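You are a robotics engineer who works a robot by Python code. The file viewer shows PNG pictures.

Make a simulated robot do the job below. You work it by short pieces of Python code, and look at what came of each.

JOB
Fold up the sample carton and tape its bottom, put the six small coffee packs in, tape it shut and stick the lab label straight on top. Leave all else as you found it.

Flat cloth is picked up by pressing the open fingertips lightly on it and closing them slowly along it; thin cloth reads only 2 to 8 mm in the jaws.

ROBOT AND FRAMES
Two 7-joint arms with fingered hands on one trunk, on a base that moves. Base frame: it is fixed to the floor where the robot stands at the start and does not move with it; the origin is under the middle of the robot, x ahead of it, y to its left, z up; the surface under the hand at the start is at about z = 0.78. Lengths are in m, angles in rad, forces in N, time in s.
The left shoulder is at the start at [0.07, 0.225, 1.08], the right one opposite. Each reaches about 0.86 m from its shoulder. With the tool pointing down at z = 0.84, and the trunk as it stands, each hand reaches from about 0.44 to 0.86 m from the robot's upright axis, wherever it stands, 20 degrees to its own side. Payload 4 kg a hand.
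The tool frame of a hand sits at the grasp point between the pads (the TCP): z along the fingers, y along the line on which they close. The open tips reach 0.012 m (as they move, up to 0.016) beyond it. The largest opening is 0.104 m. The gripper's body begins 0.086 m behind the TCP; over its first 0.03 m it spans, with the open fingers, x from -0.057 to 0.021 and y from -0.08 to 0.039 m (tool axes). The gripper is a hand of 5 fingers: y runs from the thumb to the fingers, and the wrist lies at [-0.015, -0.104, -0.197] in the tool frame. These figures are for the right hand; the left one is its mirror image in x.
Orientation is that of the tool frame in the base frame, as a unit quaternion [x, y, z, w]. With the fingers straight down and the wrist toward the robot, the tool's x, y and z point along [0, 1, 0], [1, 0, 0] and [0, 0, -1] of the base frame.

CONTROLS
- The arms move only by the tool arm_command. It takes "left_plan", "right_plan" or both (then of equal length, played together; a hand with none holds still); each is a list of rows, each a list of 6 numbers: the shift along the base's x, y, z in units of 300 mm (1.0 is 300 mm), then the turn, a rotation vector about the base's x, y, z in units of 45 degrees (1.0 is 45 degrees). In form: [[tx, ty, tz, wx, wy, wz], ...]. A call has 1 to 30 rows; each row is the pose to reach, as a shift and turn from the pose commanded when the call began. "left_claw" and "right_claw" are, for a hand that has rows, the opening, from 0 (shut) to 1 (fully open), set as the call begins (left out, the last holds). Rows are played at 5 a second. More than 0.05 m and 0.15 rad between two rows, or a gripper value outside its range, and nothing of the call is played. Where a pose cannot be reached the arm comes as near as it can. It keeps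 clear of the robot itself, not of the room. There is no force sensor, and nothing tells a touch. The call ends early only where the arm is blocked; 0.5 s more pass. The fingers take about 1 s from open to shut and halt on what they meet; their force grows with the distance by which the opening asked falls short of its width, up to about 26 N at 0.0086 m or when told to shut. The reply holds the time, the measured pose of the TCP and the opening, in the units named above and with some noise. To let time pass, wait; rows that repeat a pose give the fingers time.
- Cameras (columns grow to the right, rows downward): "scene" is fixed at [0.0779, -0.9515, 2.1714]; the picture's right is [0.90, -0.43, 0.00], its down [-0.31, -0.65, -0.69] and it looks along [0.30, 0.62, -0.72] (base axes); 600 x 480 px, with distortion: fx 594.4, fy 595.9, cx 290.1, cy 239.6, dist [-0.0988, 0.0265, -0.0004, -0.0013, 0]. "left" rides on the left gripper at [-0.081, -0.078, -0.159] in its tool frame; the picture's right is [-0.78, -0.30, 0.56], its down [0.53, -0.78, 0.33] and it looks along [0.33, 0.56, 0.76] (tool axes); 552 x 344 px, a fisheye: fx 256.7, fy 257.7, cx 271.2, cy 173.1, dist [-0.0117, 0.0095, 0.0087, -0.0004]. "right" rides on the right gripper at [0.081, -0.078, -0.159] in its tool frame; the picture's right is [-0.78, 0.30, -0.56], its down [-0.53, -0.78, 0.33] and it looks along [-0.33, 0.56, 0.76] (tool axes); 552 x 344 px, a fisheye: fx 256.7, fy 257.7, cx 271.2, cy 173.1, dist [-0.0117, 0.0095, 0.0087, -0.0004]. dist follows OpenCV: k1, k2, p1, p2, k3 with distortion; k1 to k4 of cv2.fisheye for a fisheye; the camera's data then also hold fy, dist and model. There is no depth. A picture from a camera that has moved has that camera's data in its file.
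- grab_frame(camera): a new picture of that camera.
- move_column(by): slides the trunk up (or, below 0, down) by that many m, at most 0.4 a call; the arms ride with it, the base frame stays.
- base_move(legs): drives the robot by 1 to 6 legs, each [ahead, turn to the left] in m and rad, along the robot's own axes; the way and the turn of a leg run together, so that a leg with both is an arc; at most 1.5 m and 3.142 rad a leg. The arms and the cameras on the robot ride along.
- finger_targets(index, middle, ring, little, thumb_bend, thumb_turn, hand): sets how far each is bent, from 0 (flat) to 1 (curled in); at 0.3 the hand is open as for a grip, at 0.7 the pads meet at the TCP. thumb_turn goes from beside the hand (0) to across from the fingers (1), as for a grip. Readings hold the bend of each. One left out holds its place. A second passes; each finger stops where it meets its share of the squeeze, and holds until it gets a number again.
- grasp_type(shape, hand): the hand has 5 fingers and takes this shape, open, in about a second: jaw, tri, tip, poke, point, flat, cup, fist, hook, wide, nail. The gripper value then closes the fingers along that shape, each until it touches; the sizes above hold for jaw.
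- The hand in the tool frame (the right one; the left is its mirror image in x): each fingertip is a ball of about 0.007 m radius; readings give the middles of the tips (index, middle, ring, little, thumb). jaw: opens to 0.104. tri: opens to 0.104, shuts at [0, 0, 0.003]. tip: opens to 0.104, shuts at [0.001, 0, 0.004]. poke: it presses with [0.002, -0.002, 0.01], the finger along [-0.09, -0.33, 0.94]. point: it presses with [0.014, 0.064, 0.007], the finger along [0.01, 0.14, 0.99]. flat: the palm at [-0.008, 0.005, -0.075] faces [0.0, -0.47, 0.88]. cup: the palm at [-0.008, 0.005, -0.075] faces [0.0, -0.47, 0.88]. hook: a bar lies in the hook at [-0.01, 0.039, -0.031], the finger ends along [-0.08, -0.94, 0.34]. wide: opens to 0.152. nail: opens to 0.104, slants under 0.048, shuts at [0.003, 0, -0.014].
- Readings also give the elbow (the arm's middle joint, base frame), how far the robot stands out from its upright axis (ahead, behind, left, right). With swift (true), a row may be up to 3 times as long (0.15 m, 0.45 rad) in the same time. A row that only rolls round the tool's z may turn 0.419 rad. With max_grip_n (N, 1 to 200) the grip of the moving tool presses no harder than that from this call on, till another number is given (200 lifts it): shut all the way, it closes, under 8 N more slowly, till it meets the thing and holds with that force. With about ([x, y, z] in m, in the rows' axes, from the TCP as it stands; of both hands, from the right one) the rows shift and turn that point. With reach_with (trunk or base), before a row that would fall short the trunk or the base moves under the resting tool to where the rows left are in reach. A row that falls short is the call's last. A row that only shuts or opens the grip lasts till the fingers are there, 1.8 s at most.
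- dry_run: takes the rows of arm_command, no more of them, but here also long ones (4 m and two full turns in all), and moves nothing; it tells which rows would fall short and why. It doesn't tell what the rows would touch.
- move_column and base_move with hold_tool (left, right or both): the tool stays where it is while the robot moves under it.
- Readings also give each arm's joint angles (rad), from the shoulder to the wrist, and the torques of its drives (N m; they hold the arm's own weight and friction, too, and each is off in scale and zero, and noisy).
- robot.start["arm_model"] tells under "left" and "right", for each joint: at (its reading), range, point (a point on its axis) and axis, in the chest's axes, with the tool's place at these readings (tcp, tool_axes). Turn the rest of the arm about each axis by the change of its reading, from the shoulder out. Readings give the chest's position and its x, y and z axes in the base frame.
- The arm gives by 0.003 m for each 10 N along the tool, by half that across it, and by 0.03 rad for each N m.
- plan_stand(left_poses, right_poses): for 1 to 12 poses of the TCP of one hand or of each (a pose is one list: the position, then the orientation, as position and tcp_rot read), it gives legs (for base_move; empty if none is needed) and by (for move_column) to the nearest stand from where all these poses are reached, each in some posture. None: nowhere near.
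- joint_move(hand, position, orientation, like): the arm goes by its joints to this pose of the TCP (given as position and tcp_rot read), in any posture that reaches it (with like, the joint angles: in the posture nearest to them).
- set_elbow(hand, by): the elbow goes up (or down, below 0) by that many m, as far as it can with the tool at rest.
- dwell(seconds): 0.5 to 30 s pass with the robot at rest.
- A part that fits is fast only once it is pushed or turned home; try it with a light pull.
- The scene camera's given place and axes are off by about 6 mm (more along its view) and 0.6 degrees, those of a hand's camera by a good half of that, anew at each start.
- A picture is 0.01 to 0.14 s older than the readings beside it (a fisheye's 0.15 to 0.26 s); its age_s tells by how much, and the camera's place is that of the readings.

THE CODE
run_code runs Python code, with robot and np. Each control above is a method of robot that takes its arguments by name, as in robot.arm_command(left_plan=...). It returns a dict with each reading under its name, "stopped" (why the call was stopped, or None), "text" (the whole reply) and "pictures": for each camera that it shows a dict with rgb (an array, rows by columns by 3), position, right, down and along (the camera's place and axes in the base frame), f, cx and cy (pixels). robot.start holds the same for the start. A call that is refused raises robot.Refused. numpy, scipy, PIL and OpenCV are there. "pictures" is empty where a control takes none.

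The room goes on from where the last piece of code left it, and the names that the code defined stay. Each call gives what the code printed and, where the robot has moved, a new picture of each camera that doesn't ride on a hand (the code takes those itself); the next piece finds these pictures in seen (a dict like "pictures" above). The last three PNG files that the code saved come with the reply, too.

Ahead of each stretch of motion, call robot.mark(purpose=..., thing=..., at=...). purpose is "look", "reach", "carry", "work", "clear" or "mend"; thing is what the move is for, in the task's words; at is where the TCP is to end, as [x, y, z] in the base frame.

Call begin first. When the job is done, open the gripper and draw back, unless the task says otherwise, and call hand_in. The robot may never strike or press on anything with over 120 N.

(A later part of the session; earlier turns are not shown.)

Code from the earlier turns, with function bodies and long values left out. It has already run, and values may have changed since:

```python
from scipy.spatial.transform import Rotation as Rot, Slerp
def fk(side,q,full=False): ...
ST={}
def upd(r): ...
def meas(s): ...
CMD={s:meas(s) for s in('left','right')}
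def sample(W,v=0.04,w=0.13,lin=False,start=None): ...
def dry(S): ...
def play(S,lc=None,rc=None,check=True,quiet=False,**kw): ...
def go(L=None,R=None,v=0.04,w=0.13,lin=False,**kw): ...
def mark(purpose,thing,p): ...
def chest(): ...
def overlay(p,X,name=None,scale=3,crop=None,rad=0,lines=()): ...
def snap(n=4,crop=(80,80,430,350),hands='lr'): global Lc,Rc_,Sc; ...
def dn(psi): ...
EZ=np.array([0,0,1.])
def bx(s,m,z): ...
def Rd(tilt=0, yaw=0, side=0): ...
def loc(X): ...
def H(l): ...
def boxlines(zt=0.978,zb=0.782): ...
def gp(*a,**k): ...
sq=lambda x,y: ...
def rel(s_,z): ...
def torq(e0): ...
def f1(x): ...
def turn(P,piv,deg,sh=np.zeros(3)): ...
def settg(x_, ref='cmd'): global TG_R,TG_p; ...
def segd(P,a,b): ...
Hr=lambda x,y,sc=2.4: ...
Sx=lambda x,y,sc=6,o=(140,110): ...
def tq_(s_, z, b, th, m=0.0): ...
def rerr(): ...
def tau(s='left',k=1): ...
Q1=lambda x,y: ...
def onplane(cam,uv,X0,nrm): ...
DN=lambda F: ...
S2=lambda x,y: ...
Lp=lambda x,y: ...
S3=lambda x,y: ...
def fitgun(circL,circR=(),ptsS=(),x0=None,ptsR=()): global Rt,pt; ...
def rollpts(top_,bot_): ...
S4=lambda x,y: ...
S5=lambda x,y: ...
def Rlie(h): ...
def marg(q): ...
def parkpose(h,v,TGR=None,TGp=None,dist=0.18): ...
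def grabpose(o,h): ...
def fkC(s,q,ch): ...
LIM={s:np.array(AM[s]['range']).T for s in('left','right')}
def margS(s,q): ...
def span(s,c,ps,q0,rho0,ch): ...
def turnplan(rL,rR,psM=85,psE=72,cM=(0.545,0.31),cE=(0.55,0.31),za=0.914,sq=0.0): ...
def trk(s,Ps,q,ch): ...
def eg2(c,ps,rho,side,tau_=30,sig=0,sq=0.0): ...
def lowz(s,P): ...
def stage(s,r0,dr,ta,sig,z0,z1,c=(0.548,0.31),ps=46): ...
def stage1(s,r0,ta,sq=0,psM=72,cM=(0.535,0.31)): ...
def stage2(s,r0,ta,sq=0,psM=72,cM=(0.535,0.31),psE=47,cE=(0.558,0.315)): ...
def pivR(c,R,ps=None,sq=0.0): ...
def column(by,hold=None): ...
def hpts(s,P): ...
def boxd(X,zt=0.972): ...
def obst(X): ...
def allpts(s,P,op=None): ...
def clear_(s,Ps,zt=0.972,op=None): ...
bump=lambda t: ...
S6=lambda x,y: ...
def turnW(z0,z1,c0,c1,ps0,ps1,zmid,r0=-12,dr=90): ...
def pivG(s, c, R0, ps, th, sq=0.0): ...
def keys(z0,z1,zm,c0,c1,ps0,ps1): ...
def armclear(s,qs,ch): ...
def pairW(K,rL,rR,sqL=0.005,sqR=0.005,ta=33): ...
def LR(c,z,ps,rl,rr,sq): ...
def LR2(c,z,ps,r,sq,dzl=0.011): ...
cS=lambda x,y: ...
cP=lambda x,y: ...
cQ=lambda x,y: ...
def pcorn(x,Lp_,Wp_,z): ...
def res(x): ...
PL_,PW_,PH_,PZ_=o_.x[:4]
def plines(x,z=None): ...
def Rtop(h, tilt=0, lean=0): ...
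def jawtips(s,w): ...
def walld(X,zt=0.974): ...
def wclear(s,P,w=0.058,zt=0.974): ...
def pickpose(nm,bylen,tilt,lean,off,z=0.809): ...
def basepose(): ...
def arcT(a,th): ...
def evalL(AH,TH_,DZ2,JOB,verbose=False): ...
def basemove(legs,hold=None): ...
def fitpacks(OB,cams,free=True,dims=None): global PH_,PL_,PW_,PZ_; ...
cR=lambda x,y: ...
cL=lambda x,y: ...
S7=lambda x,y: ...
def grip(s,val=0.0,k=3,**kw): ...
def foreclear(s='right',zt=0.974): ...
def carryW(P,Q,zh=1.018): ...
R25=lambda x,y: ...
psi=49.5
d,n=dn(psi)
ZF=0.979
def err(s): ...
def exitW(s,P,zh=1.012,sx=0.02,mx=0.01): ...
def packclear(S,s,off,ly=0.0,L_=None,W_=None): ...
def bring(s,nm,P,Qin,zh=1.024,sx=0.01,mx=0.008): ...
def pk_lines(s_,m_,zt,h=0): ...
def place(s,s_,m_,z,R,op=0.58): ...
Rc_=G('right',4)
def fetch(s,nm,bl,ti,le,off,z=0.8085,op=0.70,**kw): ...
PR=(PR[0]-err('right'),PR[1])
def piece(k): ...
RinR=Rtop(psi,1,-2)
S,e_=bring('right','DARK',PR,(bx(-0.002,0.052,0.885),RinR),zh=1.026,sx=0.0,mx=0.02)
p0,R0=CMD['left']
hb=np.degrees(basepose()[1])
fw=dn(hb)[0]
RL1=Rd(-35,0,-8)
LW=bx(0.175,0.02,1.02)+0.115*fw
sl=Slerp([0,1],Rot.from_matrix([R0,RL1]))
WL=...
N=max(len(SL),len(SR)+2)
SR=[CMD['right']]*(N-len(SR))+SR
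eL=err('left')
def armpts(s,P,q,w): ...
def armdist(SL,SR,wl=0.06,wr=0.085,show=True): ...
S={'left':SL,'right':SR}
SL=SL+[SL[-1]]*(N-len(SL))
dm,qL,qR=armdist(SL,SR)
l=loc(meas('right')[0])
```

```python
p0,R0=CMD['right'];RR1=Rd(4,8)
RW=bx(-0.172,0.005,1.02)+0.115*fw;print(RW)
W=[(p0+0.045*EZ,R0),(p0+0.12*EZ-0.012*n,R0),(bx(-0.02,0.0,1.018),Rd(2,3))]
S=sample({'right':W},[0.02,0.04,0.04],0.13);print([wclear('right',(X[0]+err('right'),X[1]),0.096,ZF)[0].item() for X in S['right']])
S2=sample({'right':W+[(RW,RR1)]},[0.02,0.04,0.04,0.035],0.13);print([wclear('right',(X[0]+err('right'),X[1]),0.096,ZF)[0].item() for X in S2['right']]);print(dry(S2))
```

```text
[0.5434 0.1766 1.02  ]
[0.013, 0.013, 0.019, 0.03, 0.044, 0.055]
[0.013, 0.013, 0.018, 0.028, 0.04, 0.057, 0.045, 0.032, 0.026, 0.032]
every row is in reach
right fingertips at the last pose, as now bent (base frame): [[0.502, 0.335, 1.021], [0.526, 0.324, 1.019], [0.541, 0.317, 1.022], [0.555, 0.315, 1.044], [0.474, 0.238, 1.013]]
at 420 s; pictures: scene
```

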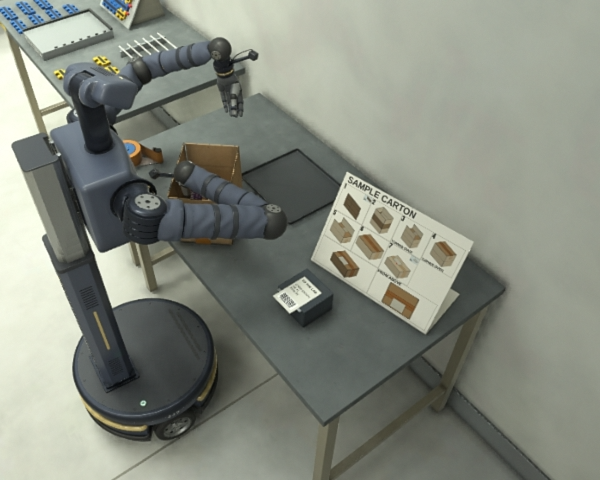

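```python
mark('clear','coffee pack DARK',RW);play(S2)
snap()
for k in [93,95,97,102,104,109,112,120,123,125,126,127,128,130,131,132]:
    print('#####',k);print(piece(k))
```

```text
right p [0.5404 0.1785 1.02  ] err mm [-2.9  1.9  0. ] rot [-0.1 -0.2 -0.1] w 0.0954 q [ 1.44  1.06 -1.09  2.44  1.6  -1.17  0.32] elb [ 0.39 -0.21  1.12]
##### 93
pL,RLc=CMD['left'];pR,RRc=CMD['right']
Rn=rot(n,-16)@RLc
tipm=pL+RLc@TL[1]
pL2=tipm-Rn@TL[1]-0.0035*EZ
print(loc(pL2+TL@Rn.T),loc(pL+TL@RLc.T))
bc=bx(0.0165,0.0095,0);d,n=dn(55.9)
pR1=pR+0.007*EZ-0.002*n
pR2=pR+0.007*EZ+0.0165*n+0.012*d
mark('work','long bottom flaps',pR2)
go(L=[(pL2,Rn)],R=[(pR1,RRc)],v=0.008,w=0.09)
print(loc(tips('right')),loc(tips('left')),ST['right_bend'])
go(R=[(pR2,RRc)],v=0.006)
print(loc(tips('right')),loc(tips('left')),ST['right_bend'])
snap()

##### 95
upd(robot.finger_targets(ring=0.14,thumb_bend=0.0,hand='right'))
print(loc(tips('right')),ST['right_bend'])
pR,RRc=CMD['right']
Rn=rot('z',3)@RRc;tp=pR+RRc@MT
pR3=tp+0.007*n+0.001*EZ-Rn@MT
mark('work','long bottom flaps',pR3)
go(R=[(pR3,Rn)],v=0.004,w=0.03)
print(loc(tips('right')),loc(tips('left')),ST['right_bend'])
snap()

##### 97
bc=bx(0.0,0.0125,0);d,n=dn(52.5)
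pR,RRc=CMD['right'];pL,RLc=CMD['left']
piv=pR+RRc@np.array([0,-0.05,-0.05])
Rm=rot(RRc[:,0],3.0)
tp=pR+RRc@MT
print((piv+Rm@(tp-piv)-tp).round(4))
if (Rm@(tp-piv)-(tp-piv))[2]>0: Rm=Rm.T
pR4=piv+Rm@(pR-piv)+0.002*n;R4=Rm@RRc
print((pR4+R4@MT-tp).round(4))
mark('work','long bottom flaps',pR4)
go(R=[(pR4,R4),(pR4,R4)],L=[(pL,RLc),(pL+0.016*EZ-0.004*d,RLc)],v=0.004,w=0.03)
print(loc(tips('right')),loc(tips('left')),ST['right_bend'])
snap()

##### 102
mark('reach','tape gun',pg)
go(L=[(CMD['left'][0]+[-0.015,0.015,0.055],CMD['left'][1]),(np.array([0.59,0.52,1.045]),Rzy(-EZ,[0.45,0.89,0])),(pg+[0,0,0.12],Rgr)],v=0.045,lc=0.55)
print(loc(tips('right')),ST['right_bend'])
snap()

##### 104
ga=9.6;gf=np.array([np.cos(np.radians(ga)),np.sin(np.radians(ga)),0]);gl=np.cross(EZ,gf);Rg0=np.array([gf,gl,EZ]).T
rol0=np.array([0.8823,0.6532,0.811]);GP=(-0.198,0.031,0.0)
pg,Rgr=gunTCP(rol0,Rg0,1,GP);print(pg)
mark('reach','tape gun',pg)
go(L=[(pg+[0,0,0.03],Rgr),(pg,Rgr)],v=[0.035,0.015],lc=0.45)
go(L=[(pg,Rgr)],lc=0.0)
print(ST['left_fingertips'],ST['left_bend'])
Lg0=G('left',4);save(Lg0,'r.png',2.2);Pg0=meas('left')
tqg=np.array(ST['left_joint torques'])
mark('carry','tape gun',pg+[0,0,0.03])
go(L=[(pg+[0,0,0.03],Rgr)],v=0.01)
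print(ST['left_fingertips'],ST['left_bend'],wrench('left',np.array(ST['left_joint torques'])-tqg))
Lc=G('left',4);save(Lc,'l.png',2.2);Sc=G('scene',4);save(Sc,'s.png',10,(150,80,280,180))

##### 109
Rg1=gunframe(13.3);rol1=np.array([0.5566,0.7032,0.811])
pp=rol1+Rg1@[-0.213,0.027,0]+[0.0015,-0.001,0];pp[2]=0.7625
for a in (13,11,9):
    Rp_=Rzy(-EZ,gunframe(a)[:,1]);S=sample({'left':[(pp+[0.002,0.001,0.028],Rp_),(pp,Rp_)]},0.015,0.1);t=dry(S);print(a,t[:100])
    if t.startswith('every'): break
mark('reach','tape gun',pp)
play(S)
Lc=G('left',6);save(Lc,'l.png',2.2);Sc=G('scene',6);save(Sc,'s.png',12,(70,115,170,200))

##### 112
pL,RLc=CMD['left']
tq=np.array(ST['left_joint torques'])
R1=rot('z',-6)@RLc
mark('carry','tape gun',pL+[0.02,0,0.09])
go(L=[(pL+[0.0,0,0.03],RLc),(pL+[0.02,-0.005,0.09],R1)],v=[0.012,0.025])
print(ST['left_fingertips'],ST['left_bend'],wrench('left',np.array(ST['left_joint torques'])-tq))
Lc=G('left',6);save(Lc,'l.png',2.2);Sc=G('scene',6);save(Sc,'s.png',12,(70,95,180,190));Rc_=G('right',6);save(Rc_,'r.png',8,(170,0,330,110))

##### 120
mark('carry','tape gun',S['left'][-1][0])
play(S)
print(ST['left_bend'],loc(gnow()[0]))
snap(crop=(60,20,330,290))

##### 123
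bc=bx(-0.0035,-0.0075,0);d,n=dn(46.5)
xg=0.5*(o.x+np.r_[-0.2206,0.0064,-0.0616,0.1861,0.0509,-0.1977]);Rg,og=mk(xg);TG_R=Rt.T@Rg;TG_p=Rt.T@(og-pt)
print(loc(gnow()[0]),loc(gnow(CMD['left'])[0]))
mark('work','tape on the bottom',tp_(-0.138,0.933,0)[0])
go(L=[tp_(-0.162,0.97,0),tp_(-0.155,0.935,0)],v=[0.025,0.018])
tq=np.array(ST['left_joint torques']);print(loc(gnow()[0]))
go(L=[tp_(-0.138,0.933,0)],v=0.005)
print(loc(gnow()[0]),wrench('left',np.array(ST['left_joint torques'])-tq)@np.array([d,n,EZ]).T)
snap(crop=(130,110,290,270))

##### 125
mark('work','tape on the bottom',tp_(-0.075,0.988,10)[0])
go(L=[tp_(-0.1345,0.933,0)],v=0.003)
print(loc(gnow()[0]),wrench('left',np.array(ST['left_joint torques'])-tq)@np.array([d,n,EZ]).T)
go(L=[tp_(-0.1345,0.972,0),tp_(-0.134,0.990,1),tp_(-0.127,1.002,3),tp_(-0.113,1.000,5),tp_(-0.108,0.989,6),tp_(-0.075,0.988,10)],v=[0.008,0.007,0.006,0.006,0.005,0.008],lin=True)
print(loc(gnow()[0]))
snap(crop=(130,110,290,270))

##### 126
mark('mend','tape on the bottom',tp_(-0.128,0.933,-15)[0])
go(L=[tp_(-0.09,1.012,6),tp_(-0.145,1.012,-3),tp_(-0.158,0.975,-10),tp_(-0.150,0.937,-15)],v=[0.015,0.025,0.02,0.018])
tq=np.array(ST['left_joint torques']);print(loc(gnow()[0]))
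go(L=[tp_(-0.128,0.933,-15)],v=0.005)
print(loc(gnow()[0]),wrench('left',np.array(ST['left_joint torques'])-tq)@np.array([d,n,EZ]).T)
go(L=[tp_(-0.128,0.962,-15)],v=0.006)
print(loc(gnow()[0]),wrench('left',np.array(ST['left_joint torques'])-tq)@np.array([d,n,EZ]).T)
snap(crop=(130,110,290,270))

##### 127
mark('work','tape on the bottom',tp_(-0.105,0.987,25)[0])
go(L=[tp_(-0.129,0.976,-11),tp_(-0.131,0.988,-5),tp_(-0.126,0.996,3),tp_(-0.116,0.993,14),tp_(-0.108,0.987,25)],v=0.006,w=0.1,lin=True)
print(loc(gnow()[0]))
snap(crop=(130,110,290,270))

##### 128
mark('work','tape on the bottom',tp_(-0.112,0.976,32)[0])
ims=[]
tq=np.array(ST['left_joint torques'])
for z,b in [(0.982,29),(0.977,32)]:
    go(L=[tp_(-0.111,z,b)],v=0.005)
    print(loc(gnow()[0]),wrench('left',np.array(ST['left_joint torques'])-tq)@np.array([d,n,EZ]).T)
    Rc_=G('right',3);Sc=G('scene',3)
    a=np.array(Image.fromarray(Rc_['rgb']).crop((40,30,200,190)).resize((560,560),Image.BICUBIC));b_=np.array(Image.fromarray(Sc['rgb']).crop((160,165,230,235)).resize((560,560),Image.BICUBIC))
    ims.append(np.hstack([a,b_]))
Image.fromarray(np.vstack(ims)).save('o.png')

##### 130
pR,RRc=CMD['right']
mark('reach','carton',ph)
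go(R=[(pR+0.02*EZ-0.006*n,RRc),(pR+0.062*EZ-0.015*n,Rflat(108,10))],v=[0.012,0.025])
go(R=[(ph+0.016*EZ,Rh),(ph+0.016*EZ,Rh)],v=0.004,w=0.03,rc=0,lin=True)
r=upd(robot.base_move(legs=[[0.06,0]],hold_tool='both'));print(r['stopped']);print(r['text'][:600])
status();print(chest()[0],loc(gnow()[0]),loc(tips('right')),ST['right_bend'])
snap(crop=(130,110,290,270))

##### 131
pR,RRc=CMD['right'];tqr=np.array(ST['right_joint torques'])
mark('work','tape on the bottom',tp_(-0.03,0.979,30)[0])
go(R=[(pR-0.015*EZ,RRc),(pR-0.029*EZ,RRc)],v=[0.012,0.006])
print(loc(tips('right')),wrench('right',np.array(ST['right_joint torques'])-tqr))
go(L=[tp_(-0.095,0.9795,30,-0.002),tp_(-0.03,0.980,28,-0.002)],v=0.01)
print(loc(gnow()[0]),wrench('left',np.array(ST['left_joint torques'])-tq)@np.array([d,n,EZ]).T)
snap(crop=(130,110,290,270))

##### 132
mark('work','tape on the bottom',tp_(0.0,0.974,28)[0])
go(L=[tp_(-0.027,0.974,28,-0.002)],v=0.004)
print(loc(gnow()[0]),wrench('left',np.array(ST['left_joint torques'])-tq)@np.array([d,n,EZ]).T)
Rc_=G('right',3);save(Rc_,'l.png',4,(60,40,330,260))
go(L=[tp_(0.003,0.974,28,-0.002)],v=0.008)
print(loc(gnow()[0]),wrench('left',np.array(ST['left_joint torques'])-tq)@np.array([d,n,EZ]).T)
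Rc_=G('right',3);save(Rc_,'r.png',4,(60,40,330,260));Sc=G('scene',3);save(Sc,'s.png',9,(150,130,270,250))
at 423 s; pictures: scene, l.png, r.png, s.png
```

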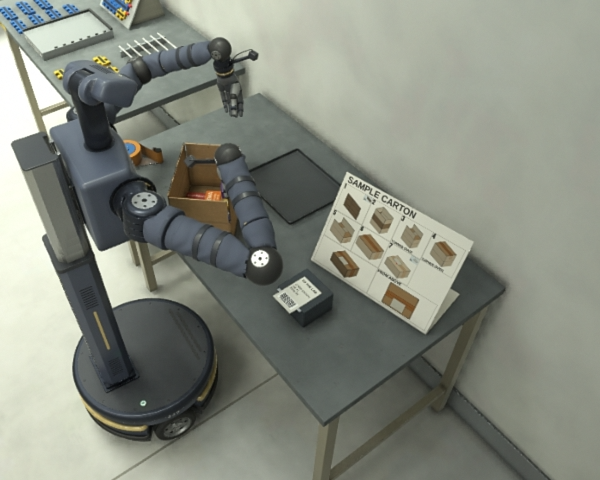

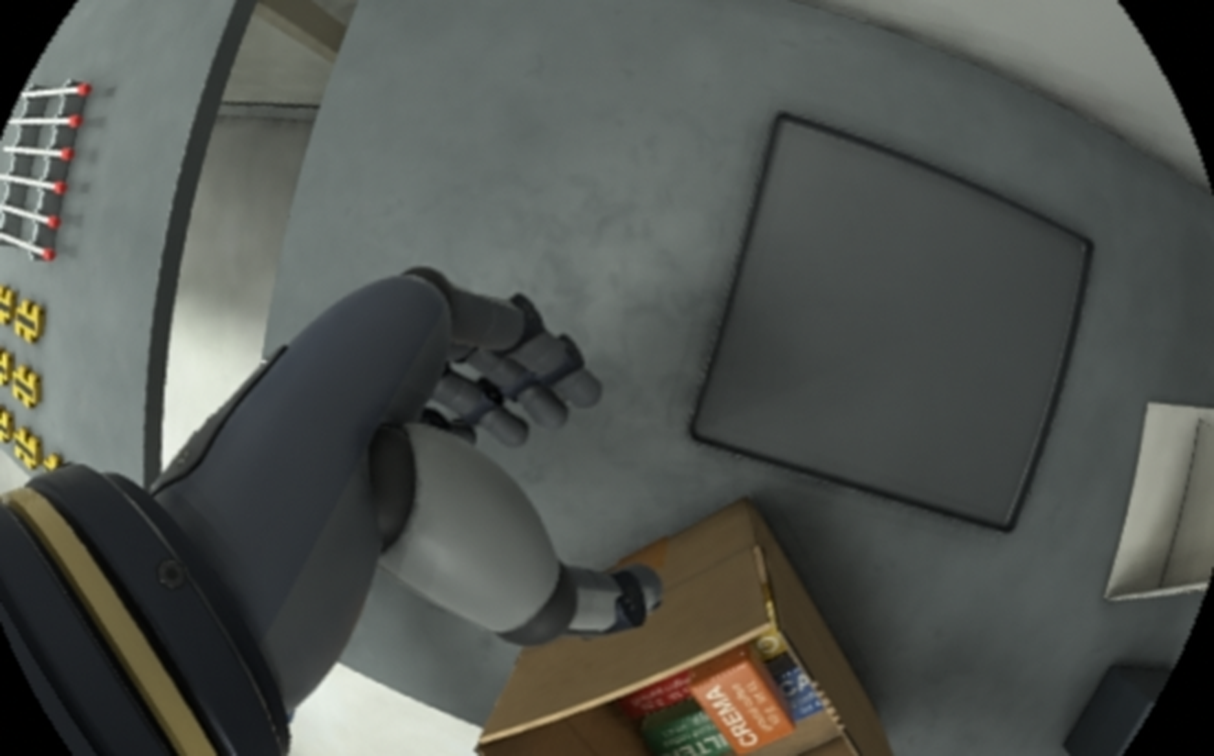

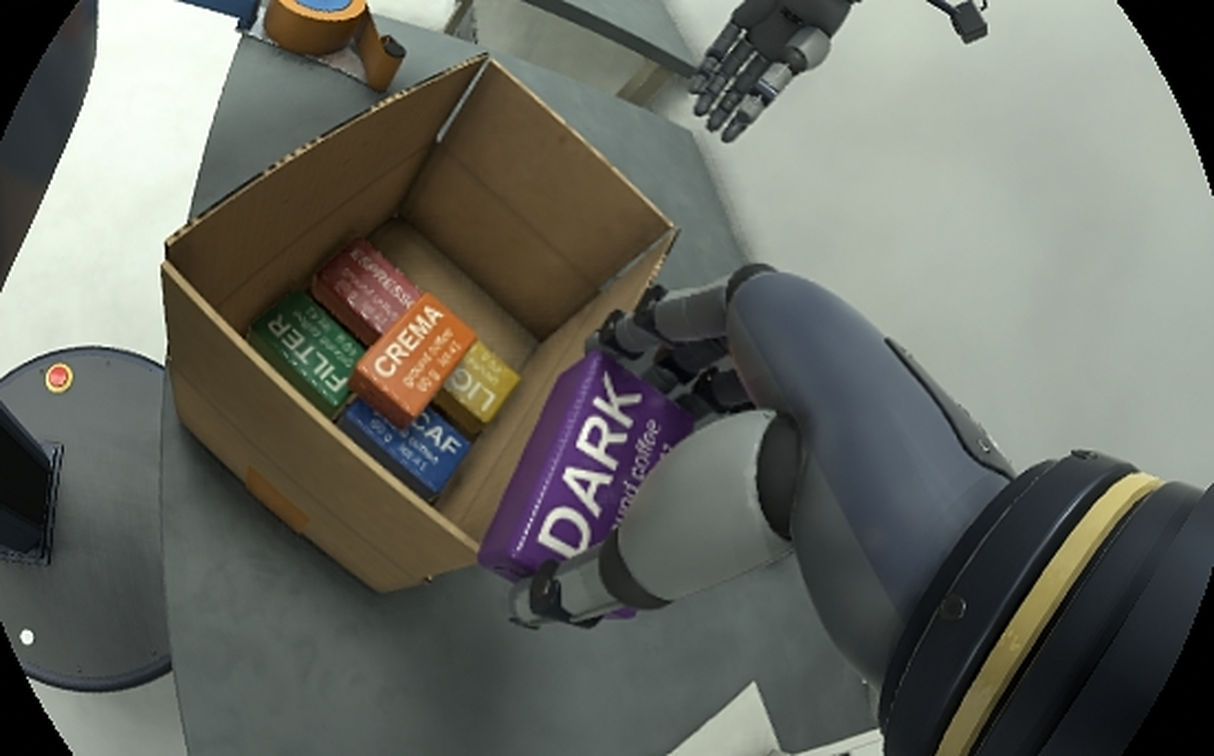

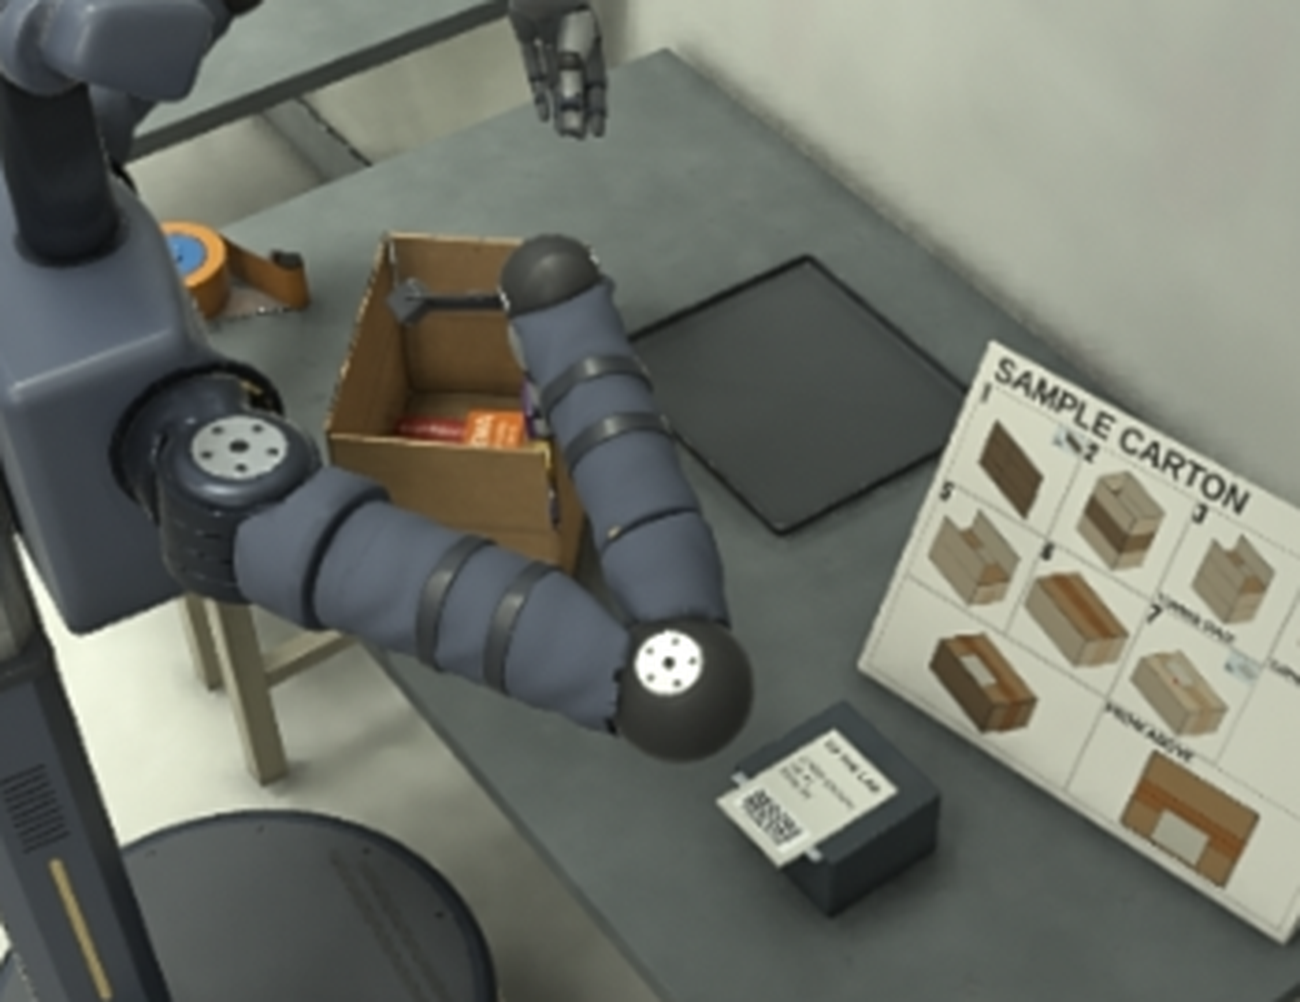

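```python
print(ST['right_bend'],ST['right_fingertips'])
mark('mend','coffee pack DARK',bx(-0.002,0.055,0.8455))
upd(robot.finger_targets(index=0.7,middle=0.7,ring=0.7,thumb_bend=0.7,hand='right'))
print(ST['right_bend'],ST['right_grip_width'],ST['right_fingertips'])
e_=np.array([-0.0045,0.0012,0.0014])
W=[(bx(-0.02,0.0,1.024)-e_,Rd(2,3)),(bx(-0.004,0.04,0.965)-e_,RinR),(bx(-0.002,0.054,0.89)-e_,RinR),(bx(-0.002,0.055,0.858)-e_,RinR),(bx(-0.002,0.055,0.8458)-e_,RinR)]
S=sample({'right':W},[0.035,0.035,0.03,0.015,0.007],0.13)
print(packclear(S,'right',0.008,0.002,PW_,PL_));print([wclear('right',(X[0]+e_,X[1]),0.085,ZF)[0].item() for X in S['right']]);print(dry(S))
snap(hands='r')
l=meas('right')[0];overlay(Rc_,[], 'r.png',2.2,lines=plines([*(l+0.002*dn(psi+8)[0]-0.008*dn(psi+8)[1])[:2],psi+8],l[2]+0.0105)+boxlines(ZF));
```

```text
[0.35, 0.35, 0.37, 0.35, 0.34, 0.97] [[0.0111, 0.051, 0.0051], [-0.0149, 0.0508, 0.0066], [-0.0323, 0.0489, 0.0032], [-0.0448, 0.0525, -0.0178], [0.0018, -0.0468, 0.0054]]
[0.37, 0.4, 0.4, 0.36, 0.39, 0.97] 0.0859 [[0.0067, 0.0493, 0.005], [-0.0118, 0.0448, 0.0062], [-0.0266, 0.0442, 0.0027], [-0.0448, 0.0525, -0.0178], [0.0025, -0.052, 0.0014]]
[0.019, 0.028, 0.047, 0.061, 0.039, 0.028, 0.021, 0.018, 0.017, 0.017, 0.017, 0.017]
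[0.029, 0.041, 0.057, 0.067, 0.042, 0.031, 0.021, 0.014, 0.013, 0.013, 0.013, 0.013]
every row is in reach
right fingertips at the last pose, as now bent (base frame): [[0.44, 0.489, 0.84], [0.454, 0.476, 0.839], [0.468, 0.469, 0.841], [0.488, 0.467, 0.861], [0.395, 0.398, 0.845]]
at 424 s; pictures: scene, s.png, r.png
```

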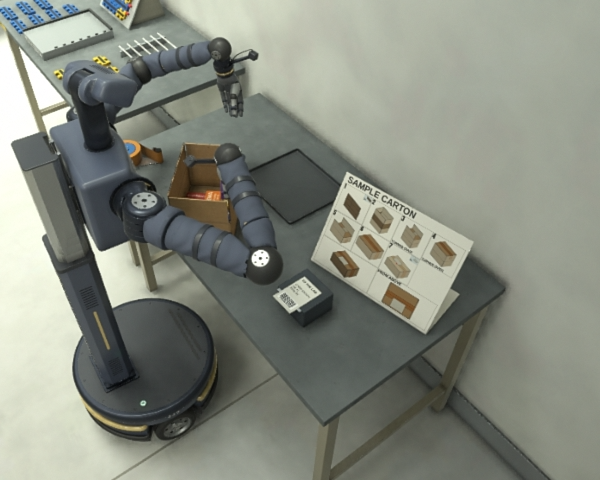

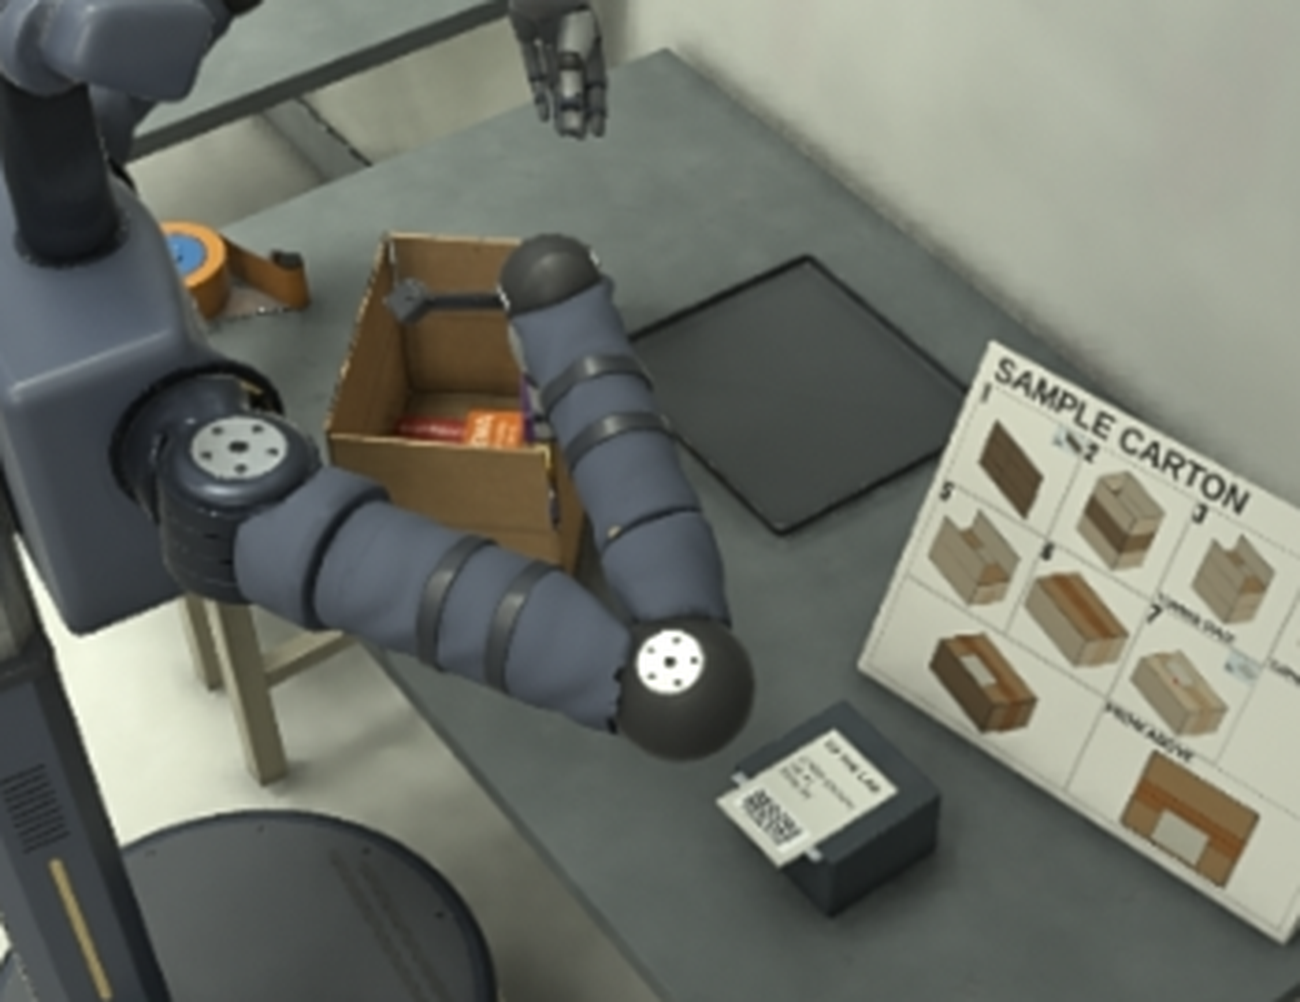

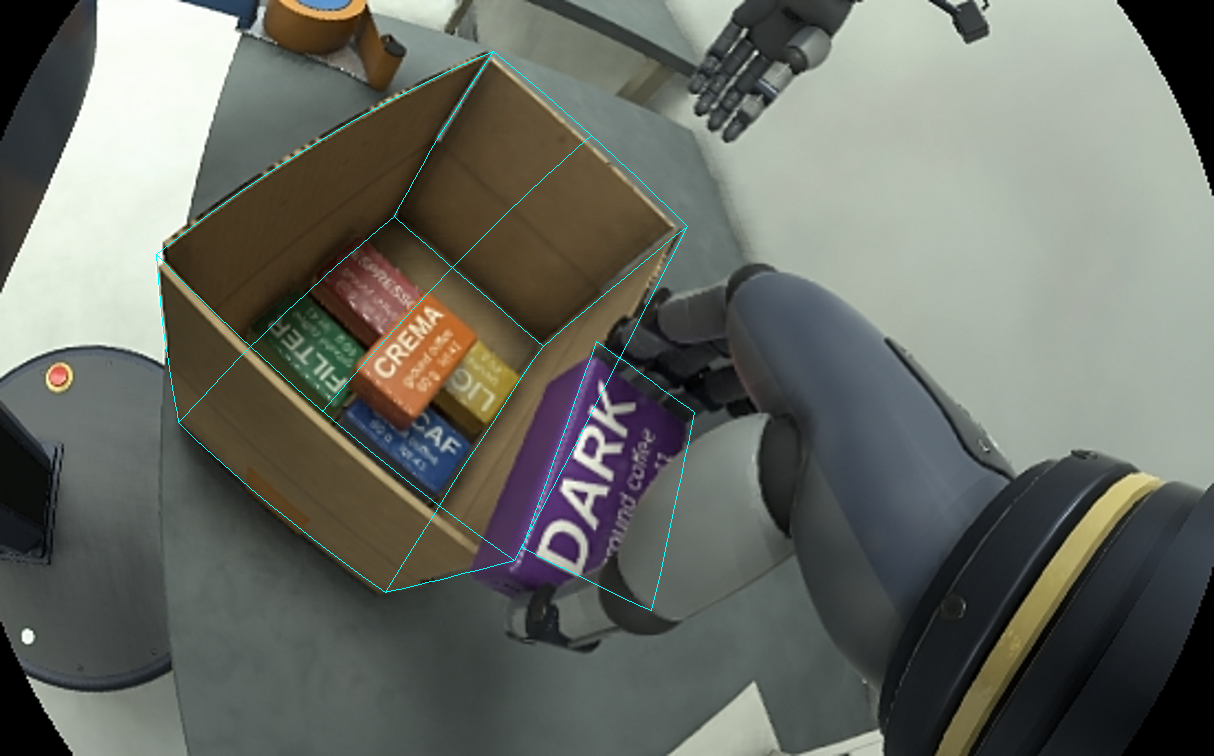

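```python
W=[(bx(-0.02,0.0,1.024)-e_,Rd(2,3)),(bx(0.0,0.04,0.965)-e_,RinR),(bx(0.003,0.054,0.89)-e_,RinR),(bx(0.003,0.055,0.858)-e_,RinR),(bx(0.003,0.055,0.846)-e_,RinR)]
S=sample({'right':W},[0.035,0.035,0.03,0.015,0.007],0.13)
play(S);print(loc(meas('right')[0]))
mark('clear','coffee pack DARK',RW)
grip('right',1.0,k=1,max_grip_n=200);print(ST['right_fingertips'])
snap(hands='l')
```

```text
right p [0.5047 0.3526 0.8469] err mm [-4.3  0.8  2.3] rot [-0.4  0.   0. ] w 0.0856 q [ 1.27  0.35 -1.66  2.33  0.7  -1.29  1.1 ] elb [ 0.54 -0.04  1.03]
[0.0028 0.0546 0.8469]
right w 0.0966 [0.33, 0.3, 0.3, 0.3, 0.35, 0.97] None
[[0.0059, 0.0538, 0.0038], [-0.0113, 0.0597, 0.0039], [-0.0275, 0.0591, 0.0007], [-0.0431, 0.0568, -0.0195], [-0.0003, -0.0603, 0.0013]]
at 428 s; pictures: scene, l.png, s.png
```

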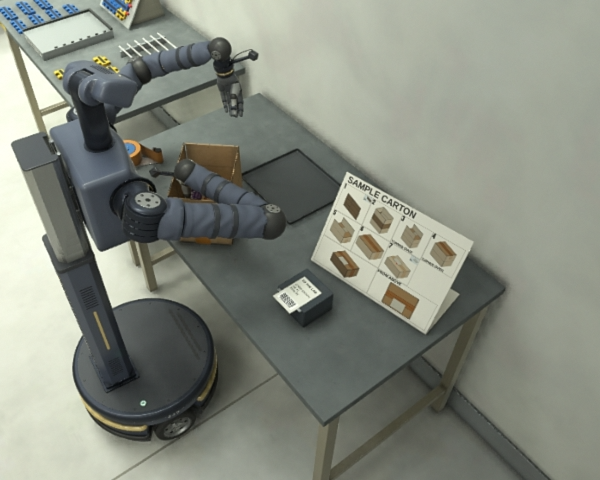

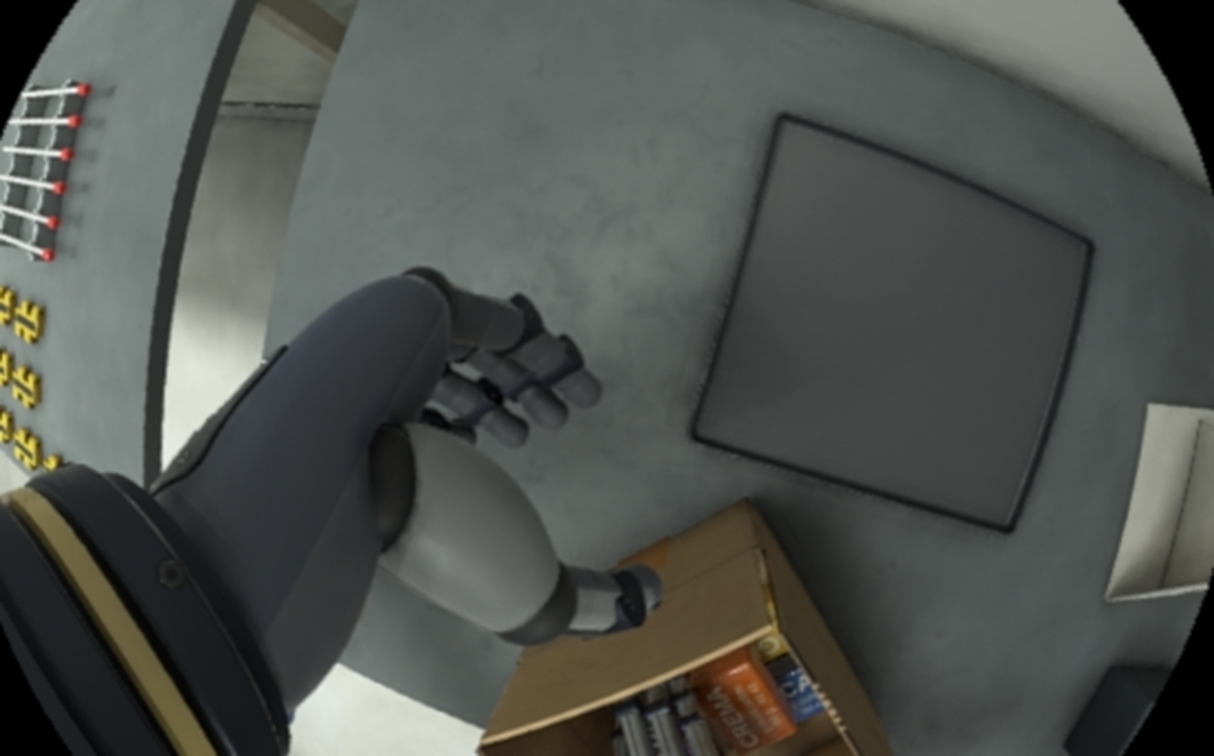

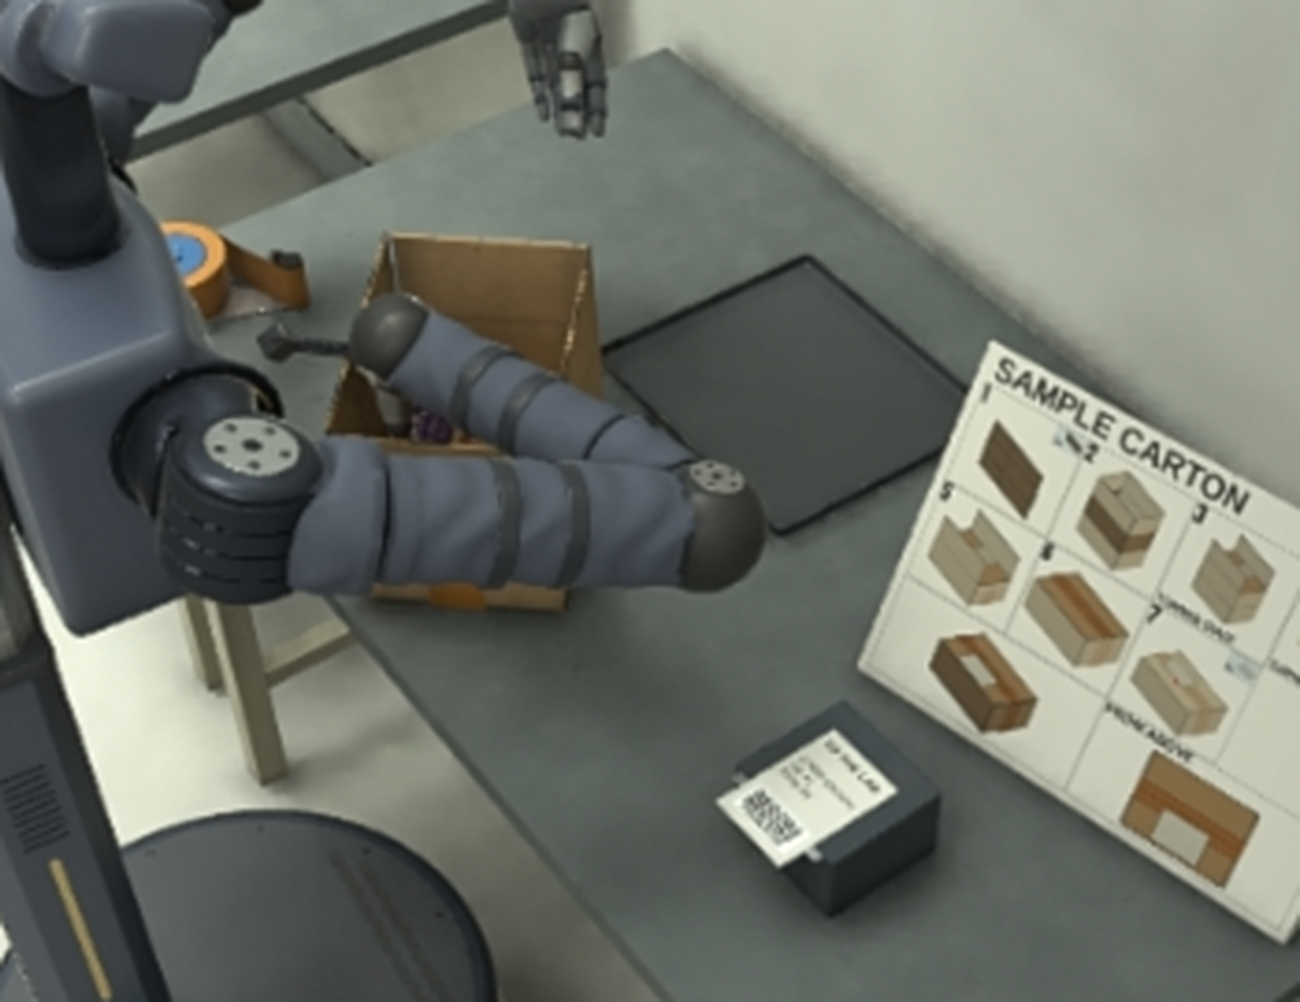

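```python
p0,R0=CMD['right']
W=[(p0+0.045*EZ,R0),(p0+0.12*EZ-0.012*n,R0),(bx(-0.02,0.0,1.018),Rd(2,3)),(RW,RR1)]
go(R=W,v=[0.02,0.04,0.04,0.035])
snap(hands='r')
overlay(Rc_,[], 'r.png',2.2,lines=pk_lines(0.0,0.047,0.8545,90)+pk_lines(0.001,-0.012,0.8545,90));
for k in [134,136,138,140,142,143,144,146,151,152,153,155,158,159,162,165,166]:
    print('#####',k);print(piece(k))
```

```text
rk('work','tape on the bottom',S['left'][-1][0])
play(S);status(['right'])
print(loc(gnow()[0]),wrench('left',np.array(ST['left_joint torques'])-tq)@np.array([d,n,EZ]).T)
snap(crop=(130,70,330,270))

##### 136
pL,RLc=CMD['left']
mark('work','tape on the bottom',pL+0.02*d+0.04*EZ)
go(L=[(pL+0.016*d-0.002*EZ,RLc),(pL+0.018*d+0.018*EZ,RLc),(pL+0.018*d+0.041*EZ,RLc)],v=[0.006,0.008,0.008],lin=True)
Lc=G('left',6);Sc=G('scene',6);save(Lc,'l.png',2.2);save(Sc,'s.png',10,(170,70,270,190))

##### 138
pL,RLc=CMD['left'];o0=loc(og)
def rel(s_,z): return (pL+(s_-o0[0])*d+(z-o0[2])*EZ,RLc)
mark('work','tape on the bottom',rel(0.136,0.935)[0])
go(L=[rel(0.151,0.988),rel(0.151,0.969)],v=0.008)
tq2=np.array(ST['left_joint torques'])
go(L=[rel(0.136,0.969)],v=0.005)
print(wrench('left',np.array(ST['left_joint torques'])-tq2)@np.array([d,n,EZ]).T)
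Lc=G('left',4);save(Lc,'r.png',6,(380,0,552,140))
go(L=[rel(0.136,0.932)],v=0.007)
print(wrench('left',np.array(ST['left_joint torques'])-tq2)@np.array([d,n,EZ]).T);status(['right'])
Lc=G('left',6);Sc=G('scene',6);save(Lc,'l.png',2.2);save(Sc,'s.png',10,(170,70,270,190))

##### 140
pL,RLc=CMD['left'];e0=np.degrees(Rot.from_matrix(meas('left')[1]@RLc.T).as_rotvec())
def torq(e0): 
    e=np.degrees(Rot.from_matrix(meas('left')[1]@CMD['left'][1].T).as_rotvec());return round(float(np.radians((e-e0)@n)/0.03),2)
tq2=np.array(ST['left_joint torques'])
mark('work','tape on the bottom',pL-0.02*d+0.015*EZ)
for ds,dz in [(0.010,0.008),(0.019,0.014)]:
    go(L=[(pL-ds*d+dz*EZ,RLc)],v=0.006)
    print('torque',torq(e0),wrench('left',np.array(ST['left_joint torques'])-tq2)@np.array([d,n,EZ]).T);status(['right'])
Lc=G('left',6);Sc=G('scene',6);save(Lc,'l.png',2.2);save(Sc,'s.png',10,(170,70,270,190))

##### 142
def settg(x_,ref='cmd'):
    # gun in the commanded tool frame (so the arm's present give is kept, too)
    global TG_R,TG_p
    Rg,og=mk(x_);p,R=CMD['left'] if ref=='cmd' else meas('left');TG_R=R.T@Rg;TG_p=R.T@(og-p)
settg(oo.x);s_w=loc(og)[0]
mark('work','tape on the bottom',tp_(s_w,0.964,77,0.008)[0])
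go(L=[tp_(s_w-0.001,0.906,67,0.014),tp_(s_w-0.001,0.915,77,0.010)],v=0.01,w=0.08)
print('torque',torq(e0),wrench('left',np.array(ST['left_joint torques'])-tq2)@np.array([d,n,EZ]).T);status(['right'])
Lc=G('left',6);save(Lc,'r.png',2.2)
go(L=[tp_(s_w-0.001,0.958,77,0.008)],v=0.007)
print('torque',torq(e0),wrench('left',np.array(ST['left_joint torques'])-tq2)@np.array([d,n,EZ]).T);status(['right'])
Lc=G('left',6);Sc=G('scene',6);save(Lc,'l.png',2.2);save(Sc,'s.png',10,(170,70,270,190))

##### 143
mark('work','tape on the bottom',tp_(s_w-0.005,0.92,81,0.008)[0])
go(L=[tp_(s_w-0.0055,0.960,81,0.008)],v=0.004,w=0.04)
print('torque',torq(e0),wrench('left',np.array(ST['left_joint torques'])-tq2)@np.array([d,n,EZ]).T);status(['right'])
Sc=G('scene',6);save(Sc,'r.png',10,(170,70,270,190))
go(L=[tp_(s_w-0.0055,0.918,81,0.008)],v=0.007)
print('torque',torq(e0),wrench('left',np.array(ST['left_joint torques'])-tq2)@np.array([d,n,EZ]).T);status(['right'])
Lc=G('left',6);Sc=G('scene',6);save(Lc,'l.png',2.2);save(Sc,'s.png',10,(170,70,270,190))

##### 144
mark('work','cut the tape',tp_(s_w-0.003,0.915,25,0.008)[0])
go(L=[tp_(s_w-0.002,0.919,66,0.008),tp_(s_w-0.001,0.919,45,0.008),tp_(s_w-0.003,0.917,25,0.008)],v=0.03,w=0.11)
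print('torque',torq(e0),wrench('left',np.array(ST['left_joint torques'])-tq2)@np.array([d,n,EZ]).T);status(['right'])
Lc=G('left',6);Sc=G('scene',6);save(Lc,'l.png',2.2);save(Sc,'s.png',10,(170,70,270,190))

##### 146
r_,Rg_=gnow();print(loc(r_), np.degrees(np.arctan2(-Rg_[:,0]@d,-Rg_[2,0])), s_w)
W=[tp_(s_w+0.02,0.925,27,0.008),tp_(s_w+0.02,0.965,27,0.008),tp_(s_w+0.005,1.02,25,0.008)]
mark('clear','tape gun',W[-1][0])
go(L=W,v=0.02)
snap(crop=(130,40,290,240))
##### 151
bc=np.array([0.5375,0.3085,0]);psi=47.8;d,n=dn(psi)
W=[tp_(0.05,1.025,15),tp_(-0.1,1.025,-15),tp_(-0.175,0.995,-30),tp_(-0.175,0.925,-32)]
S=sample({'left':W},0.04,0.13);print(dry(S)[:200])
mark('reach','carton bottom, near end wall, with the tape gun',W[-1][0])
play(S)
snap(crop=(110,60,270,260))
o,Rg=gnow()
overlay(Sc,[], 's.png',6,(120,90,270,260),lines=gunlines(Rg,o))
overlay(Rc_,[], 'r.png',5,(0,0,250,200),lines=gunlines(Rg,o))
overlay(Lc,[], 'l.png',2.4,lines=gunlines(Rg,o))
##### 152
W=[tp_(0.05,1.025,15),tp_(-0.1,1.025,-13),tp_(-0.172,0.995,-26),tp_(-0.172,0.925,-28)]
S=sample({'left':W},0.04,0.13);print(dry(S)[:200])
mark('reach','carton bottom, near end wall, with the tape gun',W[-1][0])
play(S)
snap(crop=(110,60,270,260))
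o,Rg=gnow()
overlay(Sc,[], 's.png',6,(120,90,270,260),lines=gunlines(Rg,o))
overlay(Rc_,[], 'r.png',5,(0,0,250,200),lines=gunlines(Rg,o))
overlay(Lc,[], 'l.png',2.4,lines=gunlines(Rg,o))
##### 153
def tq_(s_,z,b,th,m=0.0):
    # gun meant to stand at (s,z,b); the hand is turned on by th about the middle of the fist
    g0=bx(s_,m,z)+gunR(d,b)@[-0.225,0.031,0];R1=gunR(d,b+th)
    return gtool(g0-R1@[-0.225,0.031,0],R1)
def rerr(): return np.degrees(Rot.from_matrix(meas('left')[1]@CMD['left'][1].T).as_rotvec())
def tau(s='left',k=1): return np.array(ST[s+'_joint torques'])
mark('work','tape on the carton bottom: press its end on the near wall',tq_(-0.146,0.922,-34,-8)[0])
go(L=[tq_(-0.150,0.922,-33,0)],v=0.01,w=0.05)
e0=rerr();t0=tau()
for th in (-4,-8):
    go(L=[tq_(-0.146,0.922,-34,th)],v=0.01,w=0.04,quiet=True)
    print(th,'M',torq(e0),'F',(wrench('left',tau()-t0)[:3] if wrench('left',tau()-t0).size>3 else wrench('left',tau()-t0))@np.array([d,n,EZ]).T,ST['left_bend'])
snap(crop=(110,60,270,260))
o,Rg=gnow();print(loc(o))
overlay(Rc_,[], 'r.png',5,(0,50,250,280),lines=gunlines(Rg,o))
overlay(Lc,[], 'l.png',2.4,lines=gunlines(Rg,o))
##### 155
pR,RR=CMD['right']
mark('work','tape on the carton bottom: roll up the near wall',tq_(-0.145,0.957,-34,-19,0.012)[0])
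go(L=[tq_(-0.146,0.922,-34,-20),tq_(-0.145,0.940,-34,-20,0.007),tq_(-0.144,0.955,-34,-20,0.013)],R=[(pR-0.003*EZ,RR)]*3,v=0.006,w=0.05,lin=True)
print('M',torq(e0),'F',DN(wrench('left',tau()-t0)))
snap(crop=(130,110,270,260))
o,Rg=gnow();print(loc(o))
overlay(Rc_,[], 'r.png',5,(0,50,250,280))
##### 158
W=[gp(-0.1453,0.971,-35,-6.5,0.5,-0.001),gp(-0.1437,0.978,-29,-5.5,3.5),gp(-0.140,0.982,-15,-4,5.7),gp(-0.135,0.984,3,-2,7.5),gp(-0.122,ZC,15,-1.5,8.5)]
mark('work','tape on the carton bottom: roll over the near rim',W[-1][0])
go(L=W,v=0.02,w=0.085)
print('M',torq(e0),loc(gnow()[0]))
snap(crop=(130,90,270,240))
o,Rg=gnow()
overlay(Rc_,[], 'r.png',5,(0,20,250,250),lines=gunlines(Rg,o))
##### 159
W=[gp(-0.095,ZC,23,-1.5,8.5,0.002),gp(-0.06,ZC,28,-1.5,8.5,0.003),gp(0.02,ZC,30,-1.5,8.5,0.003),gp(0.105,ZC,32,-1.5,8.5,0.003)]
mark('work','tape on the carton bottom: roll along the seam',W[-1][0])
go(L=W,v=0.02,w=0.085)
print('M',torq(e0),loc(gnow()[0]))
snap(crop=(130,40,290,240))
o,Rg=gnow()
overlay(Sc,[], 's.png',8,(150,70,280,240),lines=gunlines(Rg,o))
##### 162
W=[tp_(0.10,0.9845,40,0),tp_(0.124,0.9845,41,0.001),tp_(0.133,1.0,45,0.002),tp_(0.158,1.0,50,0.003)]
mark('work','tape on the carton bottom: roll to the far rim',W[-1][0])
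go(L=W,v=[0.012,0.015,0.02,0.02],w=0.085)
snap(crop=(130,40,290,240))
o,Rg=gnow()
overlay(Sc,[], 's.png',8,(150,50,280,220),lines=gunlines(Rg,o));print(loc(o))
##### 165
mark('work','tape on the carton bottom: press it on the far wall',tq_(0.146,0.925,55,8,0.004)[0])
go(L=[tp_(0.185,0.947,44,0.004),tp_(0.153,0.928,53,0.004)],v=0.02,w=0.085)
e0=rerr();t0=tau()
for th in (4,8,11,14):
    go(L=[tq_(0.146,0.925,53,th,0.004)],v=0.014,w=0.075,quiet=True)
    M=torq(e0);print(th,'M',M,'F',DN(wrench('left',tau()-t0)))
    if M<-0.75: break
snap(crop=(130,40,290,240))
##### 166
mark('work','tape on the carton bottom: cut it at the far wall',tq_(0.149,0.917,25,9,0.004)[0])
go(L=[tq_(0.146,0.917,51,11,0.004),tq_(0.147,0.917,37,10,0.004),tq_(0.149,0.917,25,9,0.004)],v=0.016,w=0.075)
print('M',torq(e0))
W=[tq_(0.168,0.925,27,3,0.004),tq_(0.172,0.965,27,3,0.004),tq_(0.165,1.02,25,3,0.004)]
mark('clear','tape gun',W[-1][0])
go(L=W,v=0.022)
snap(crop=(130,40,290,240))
at 433 s; pictures: scene, s.png, r.png
```

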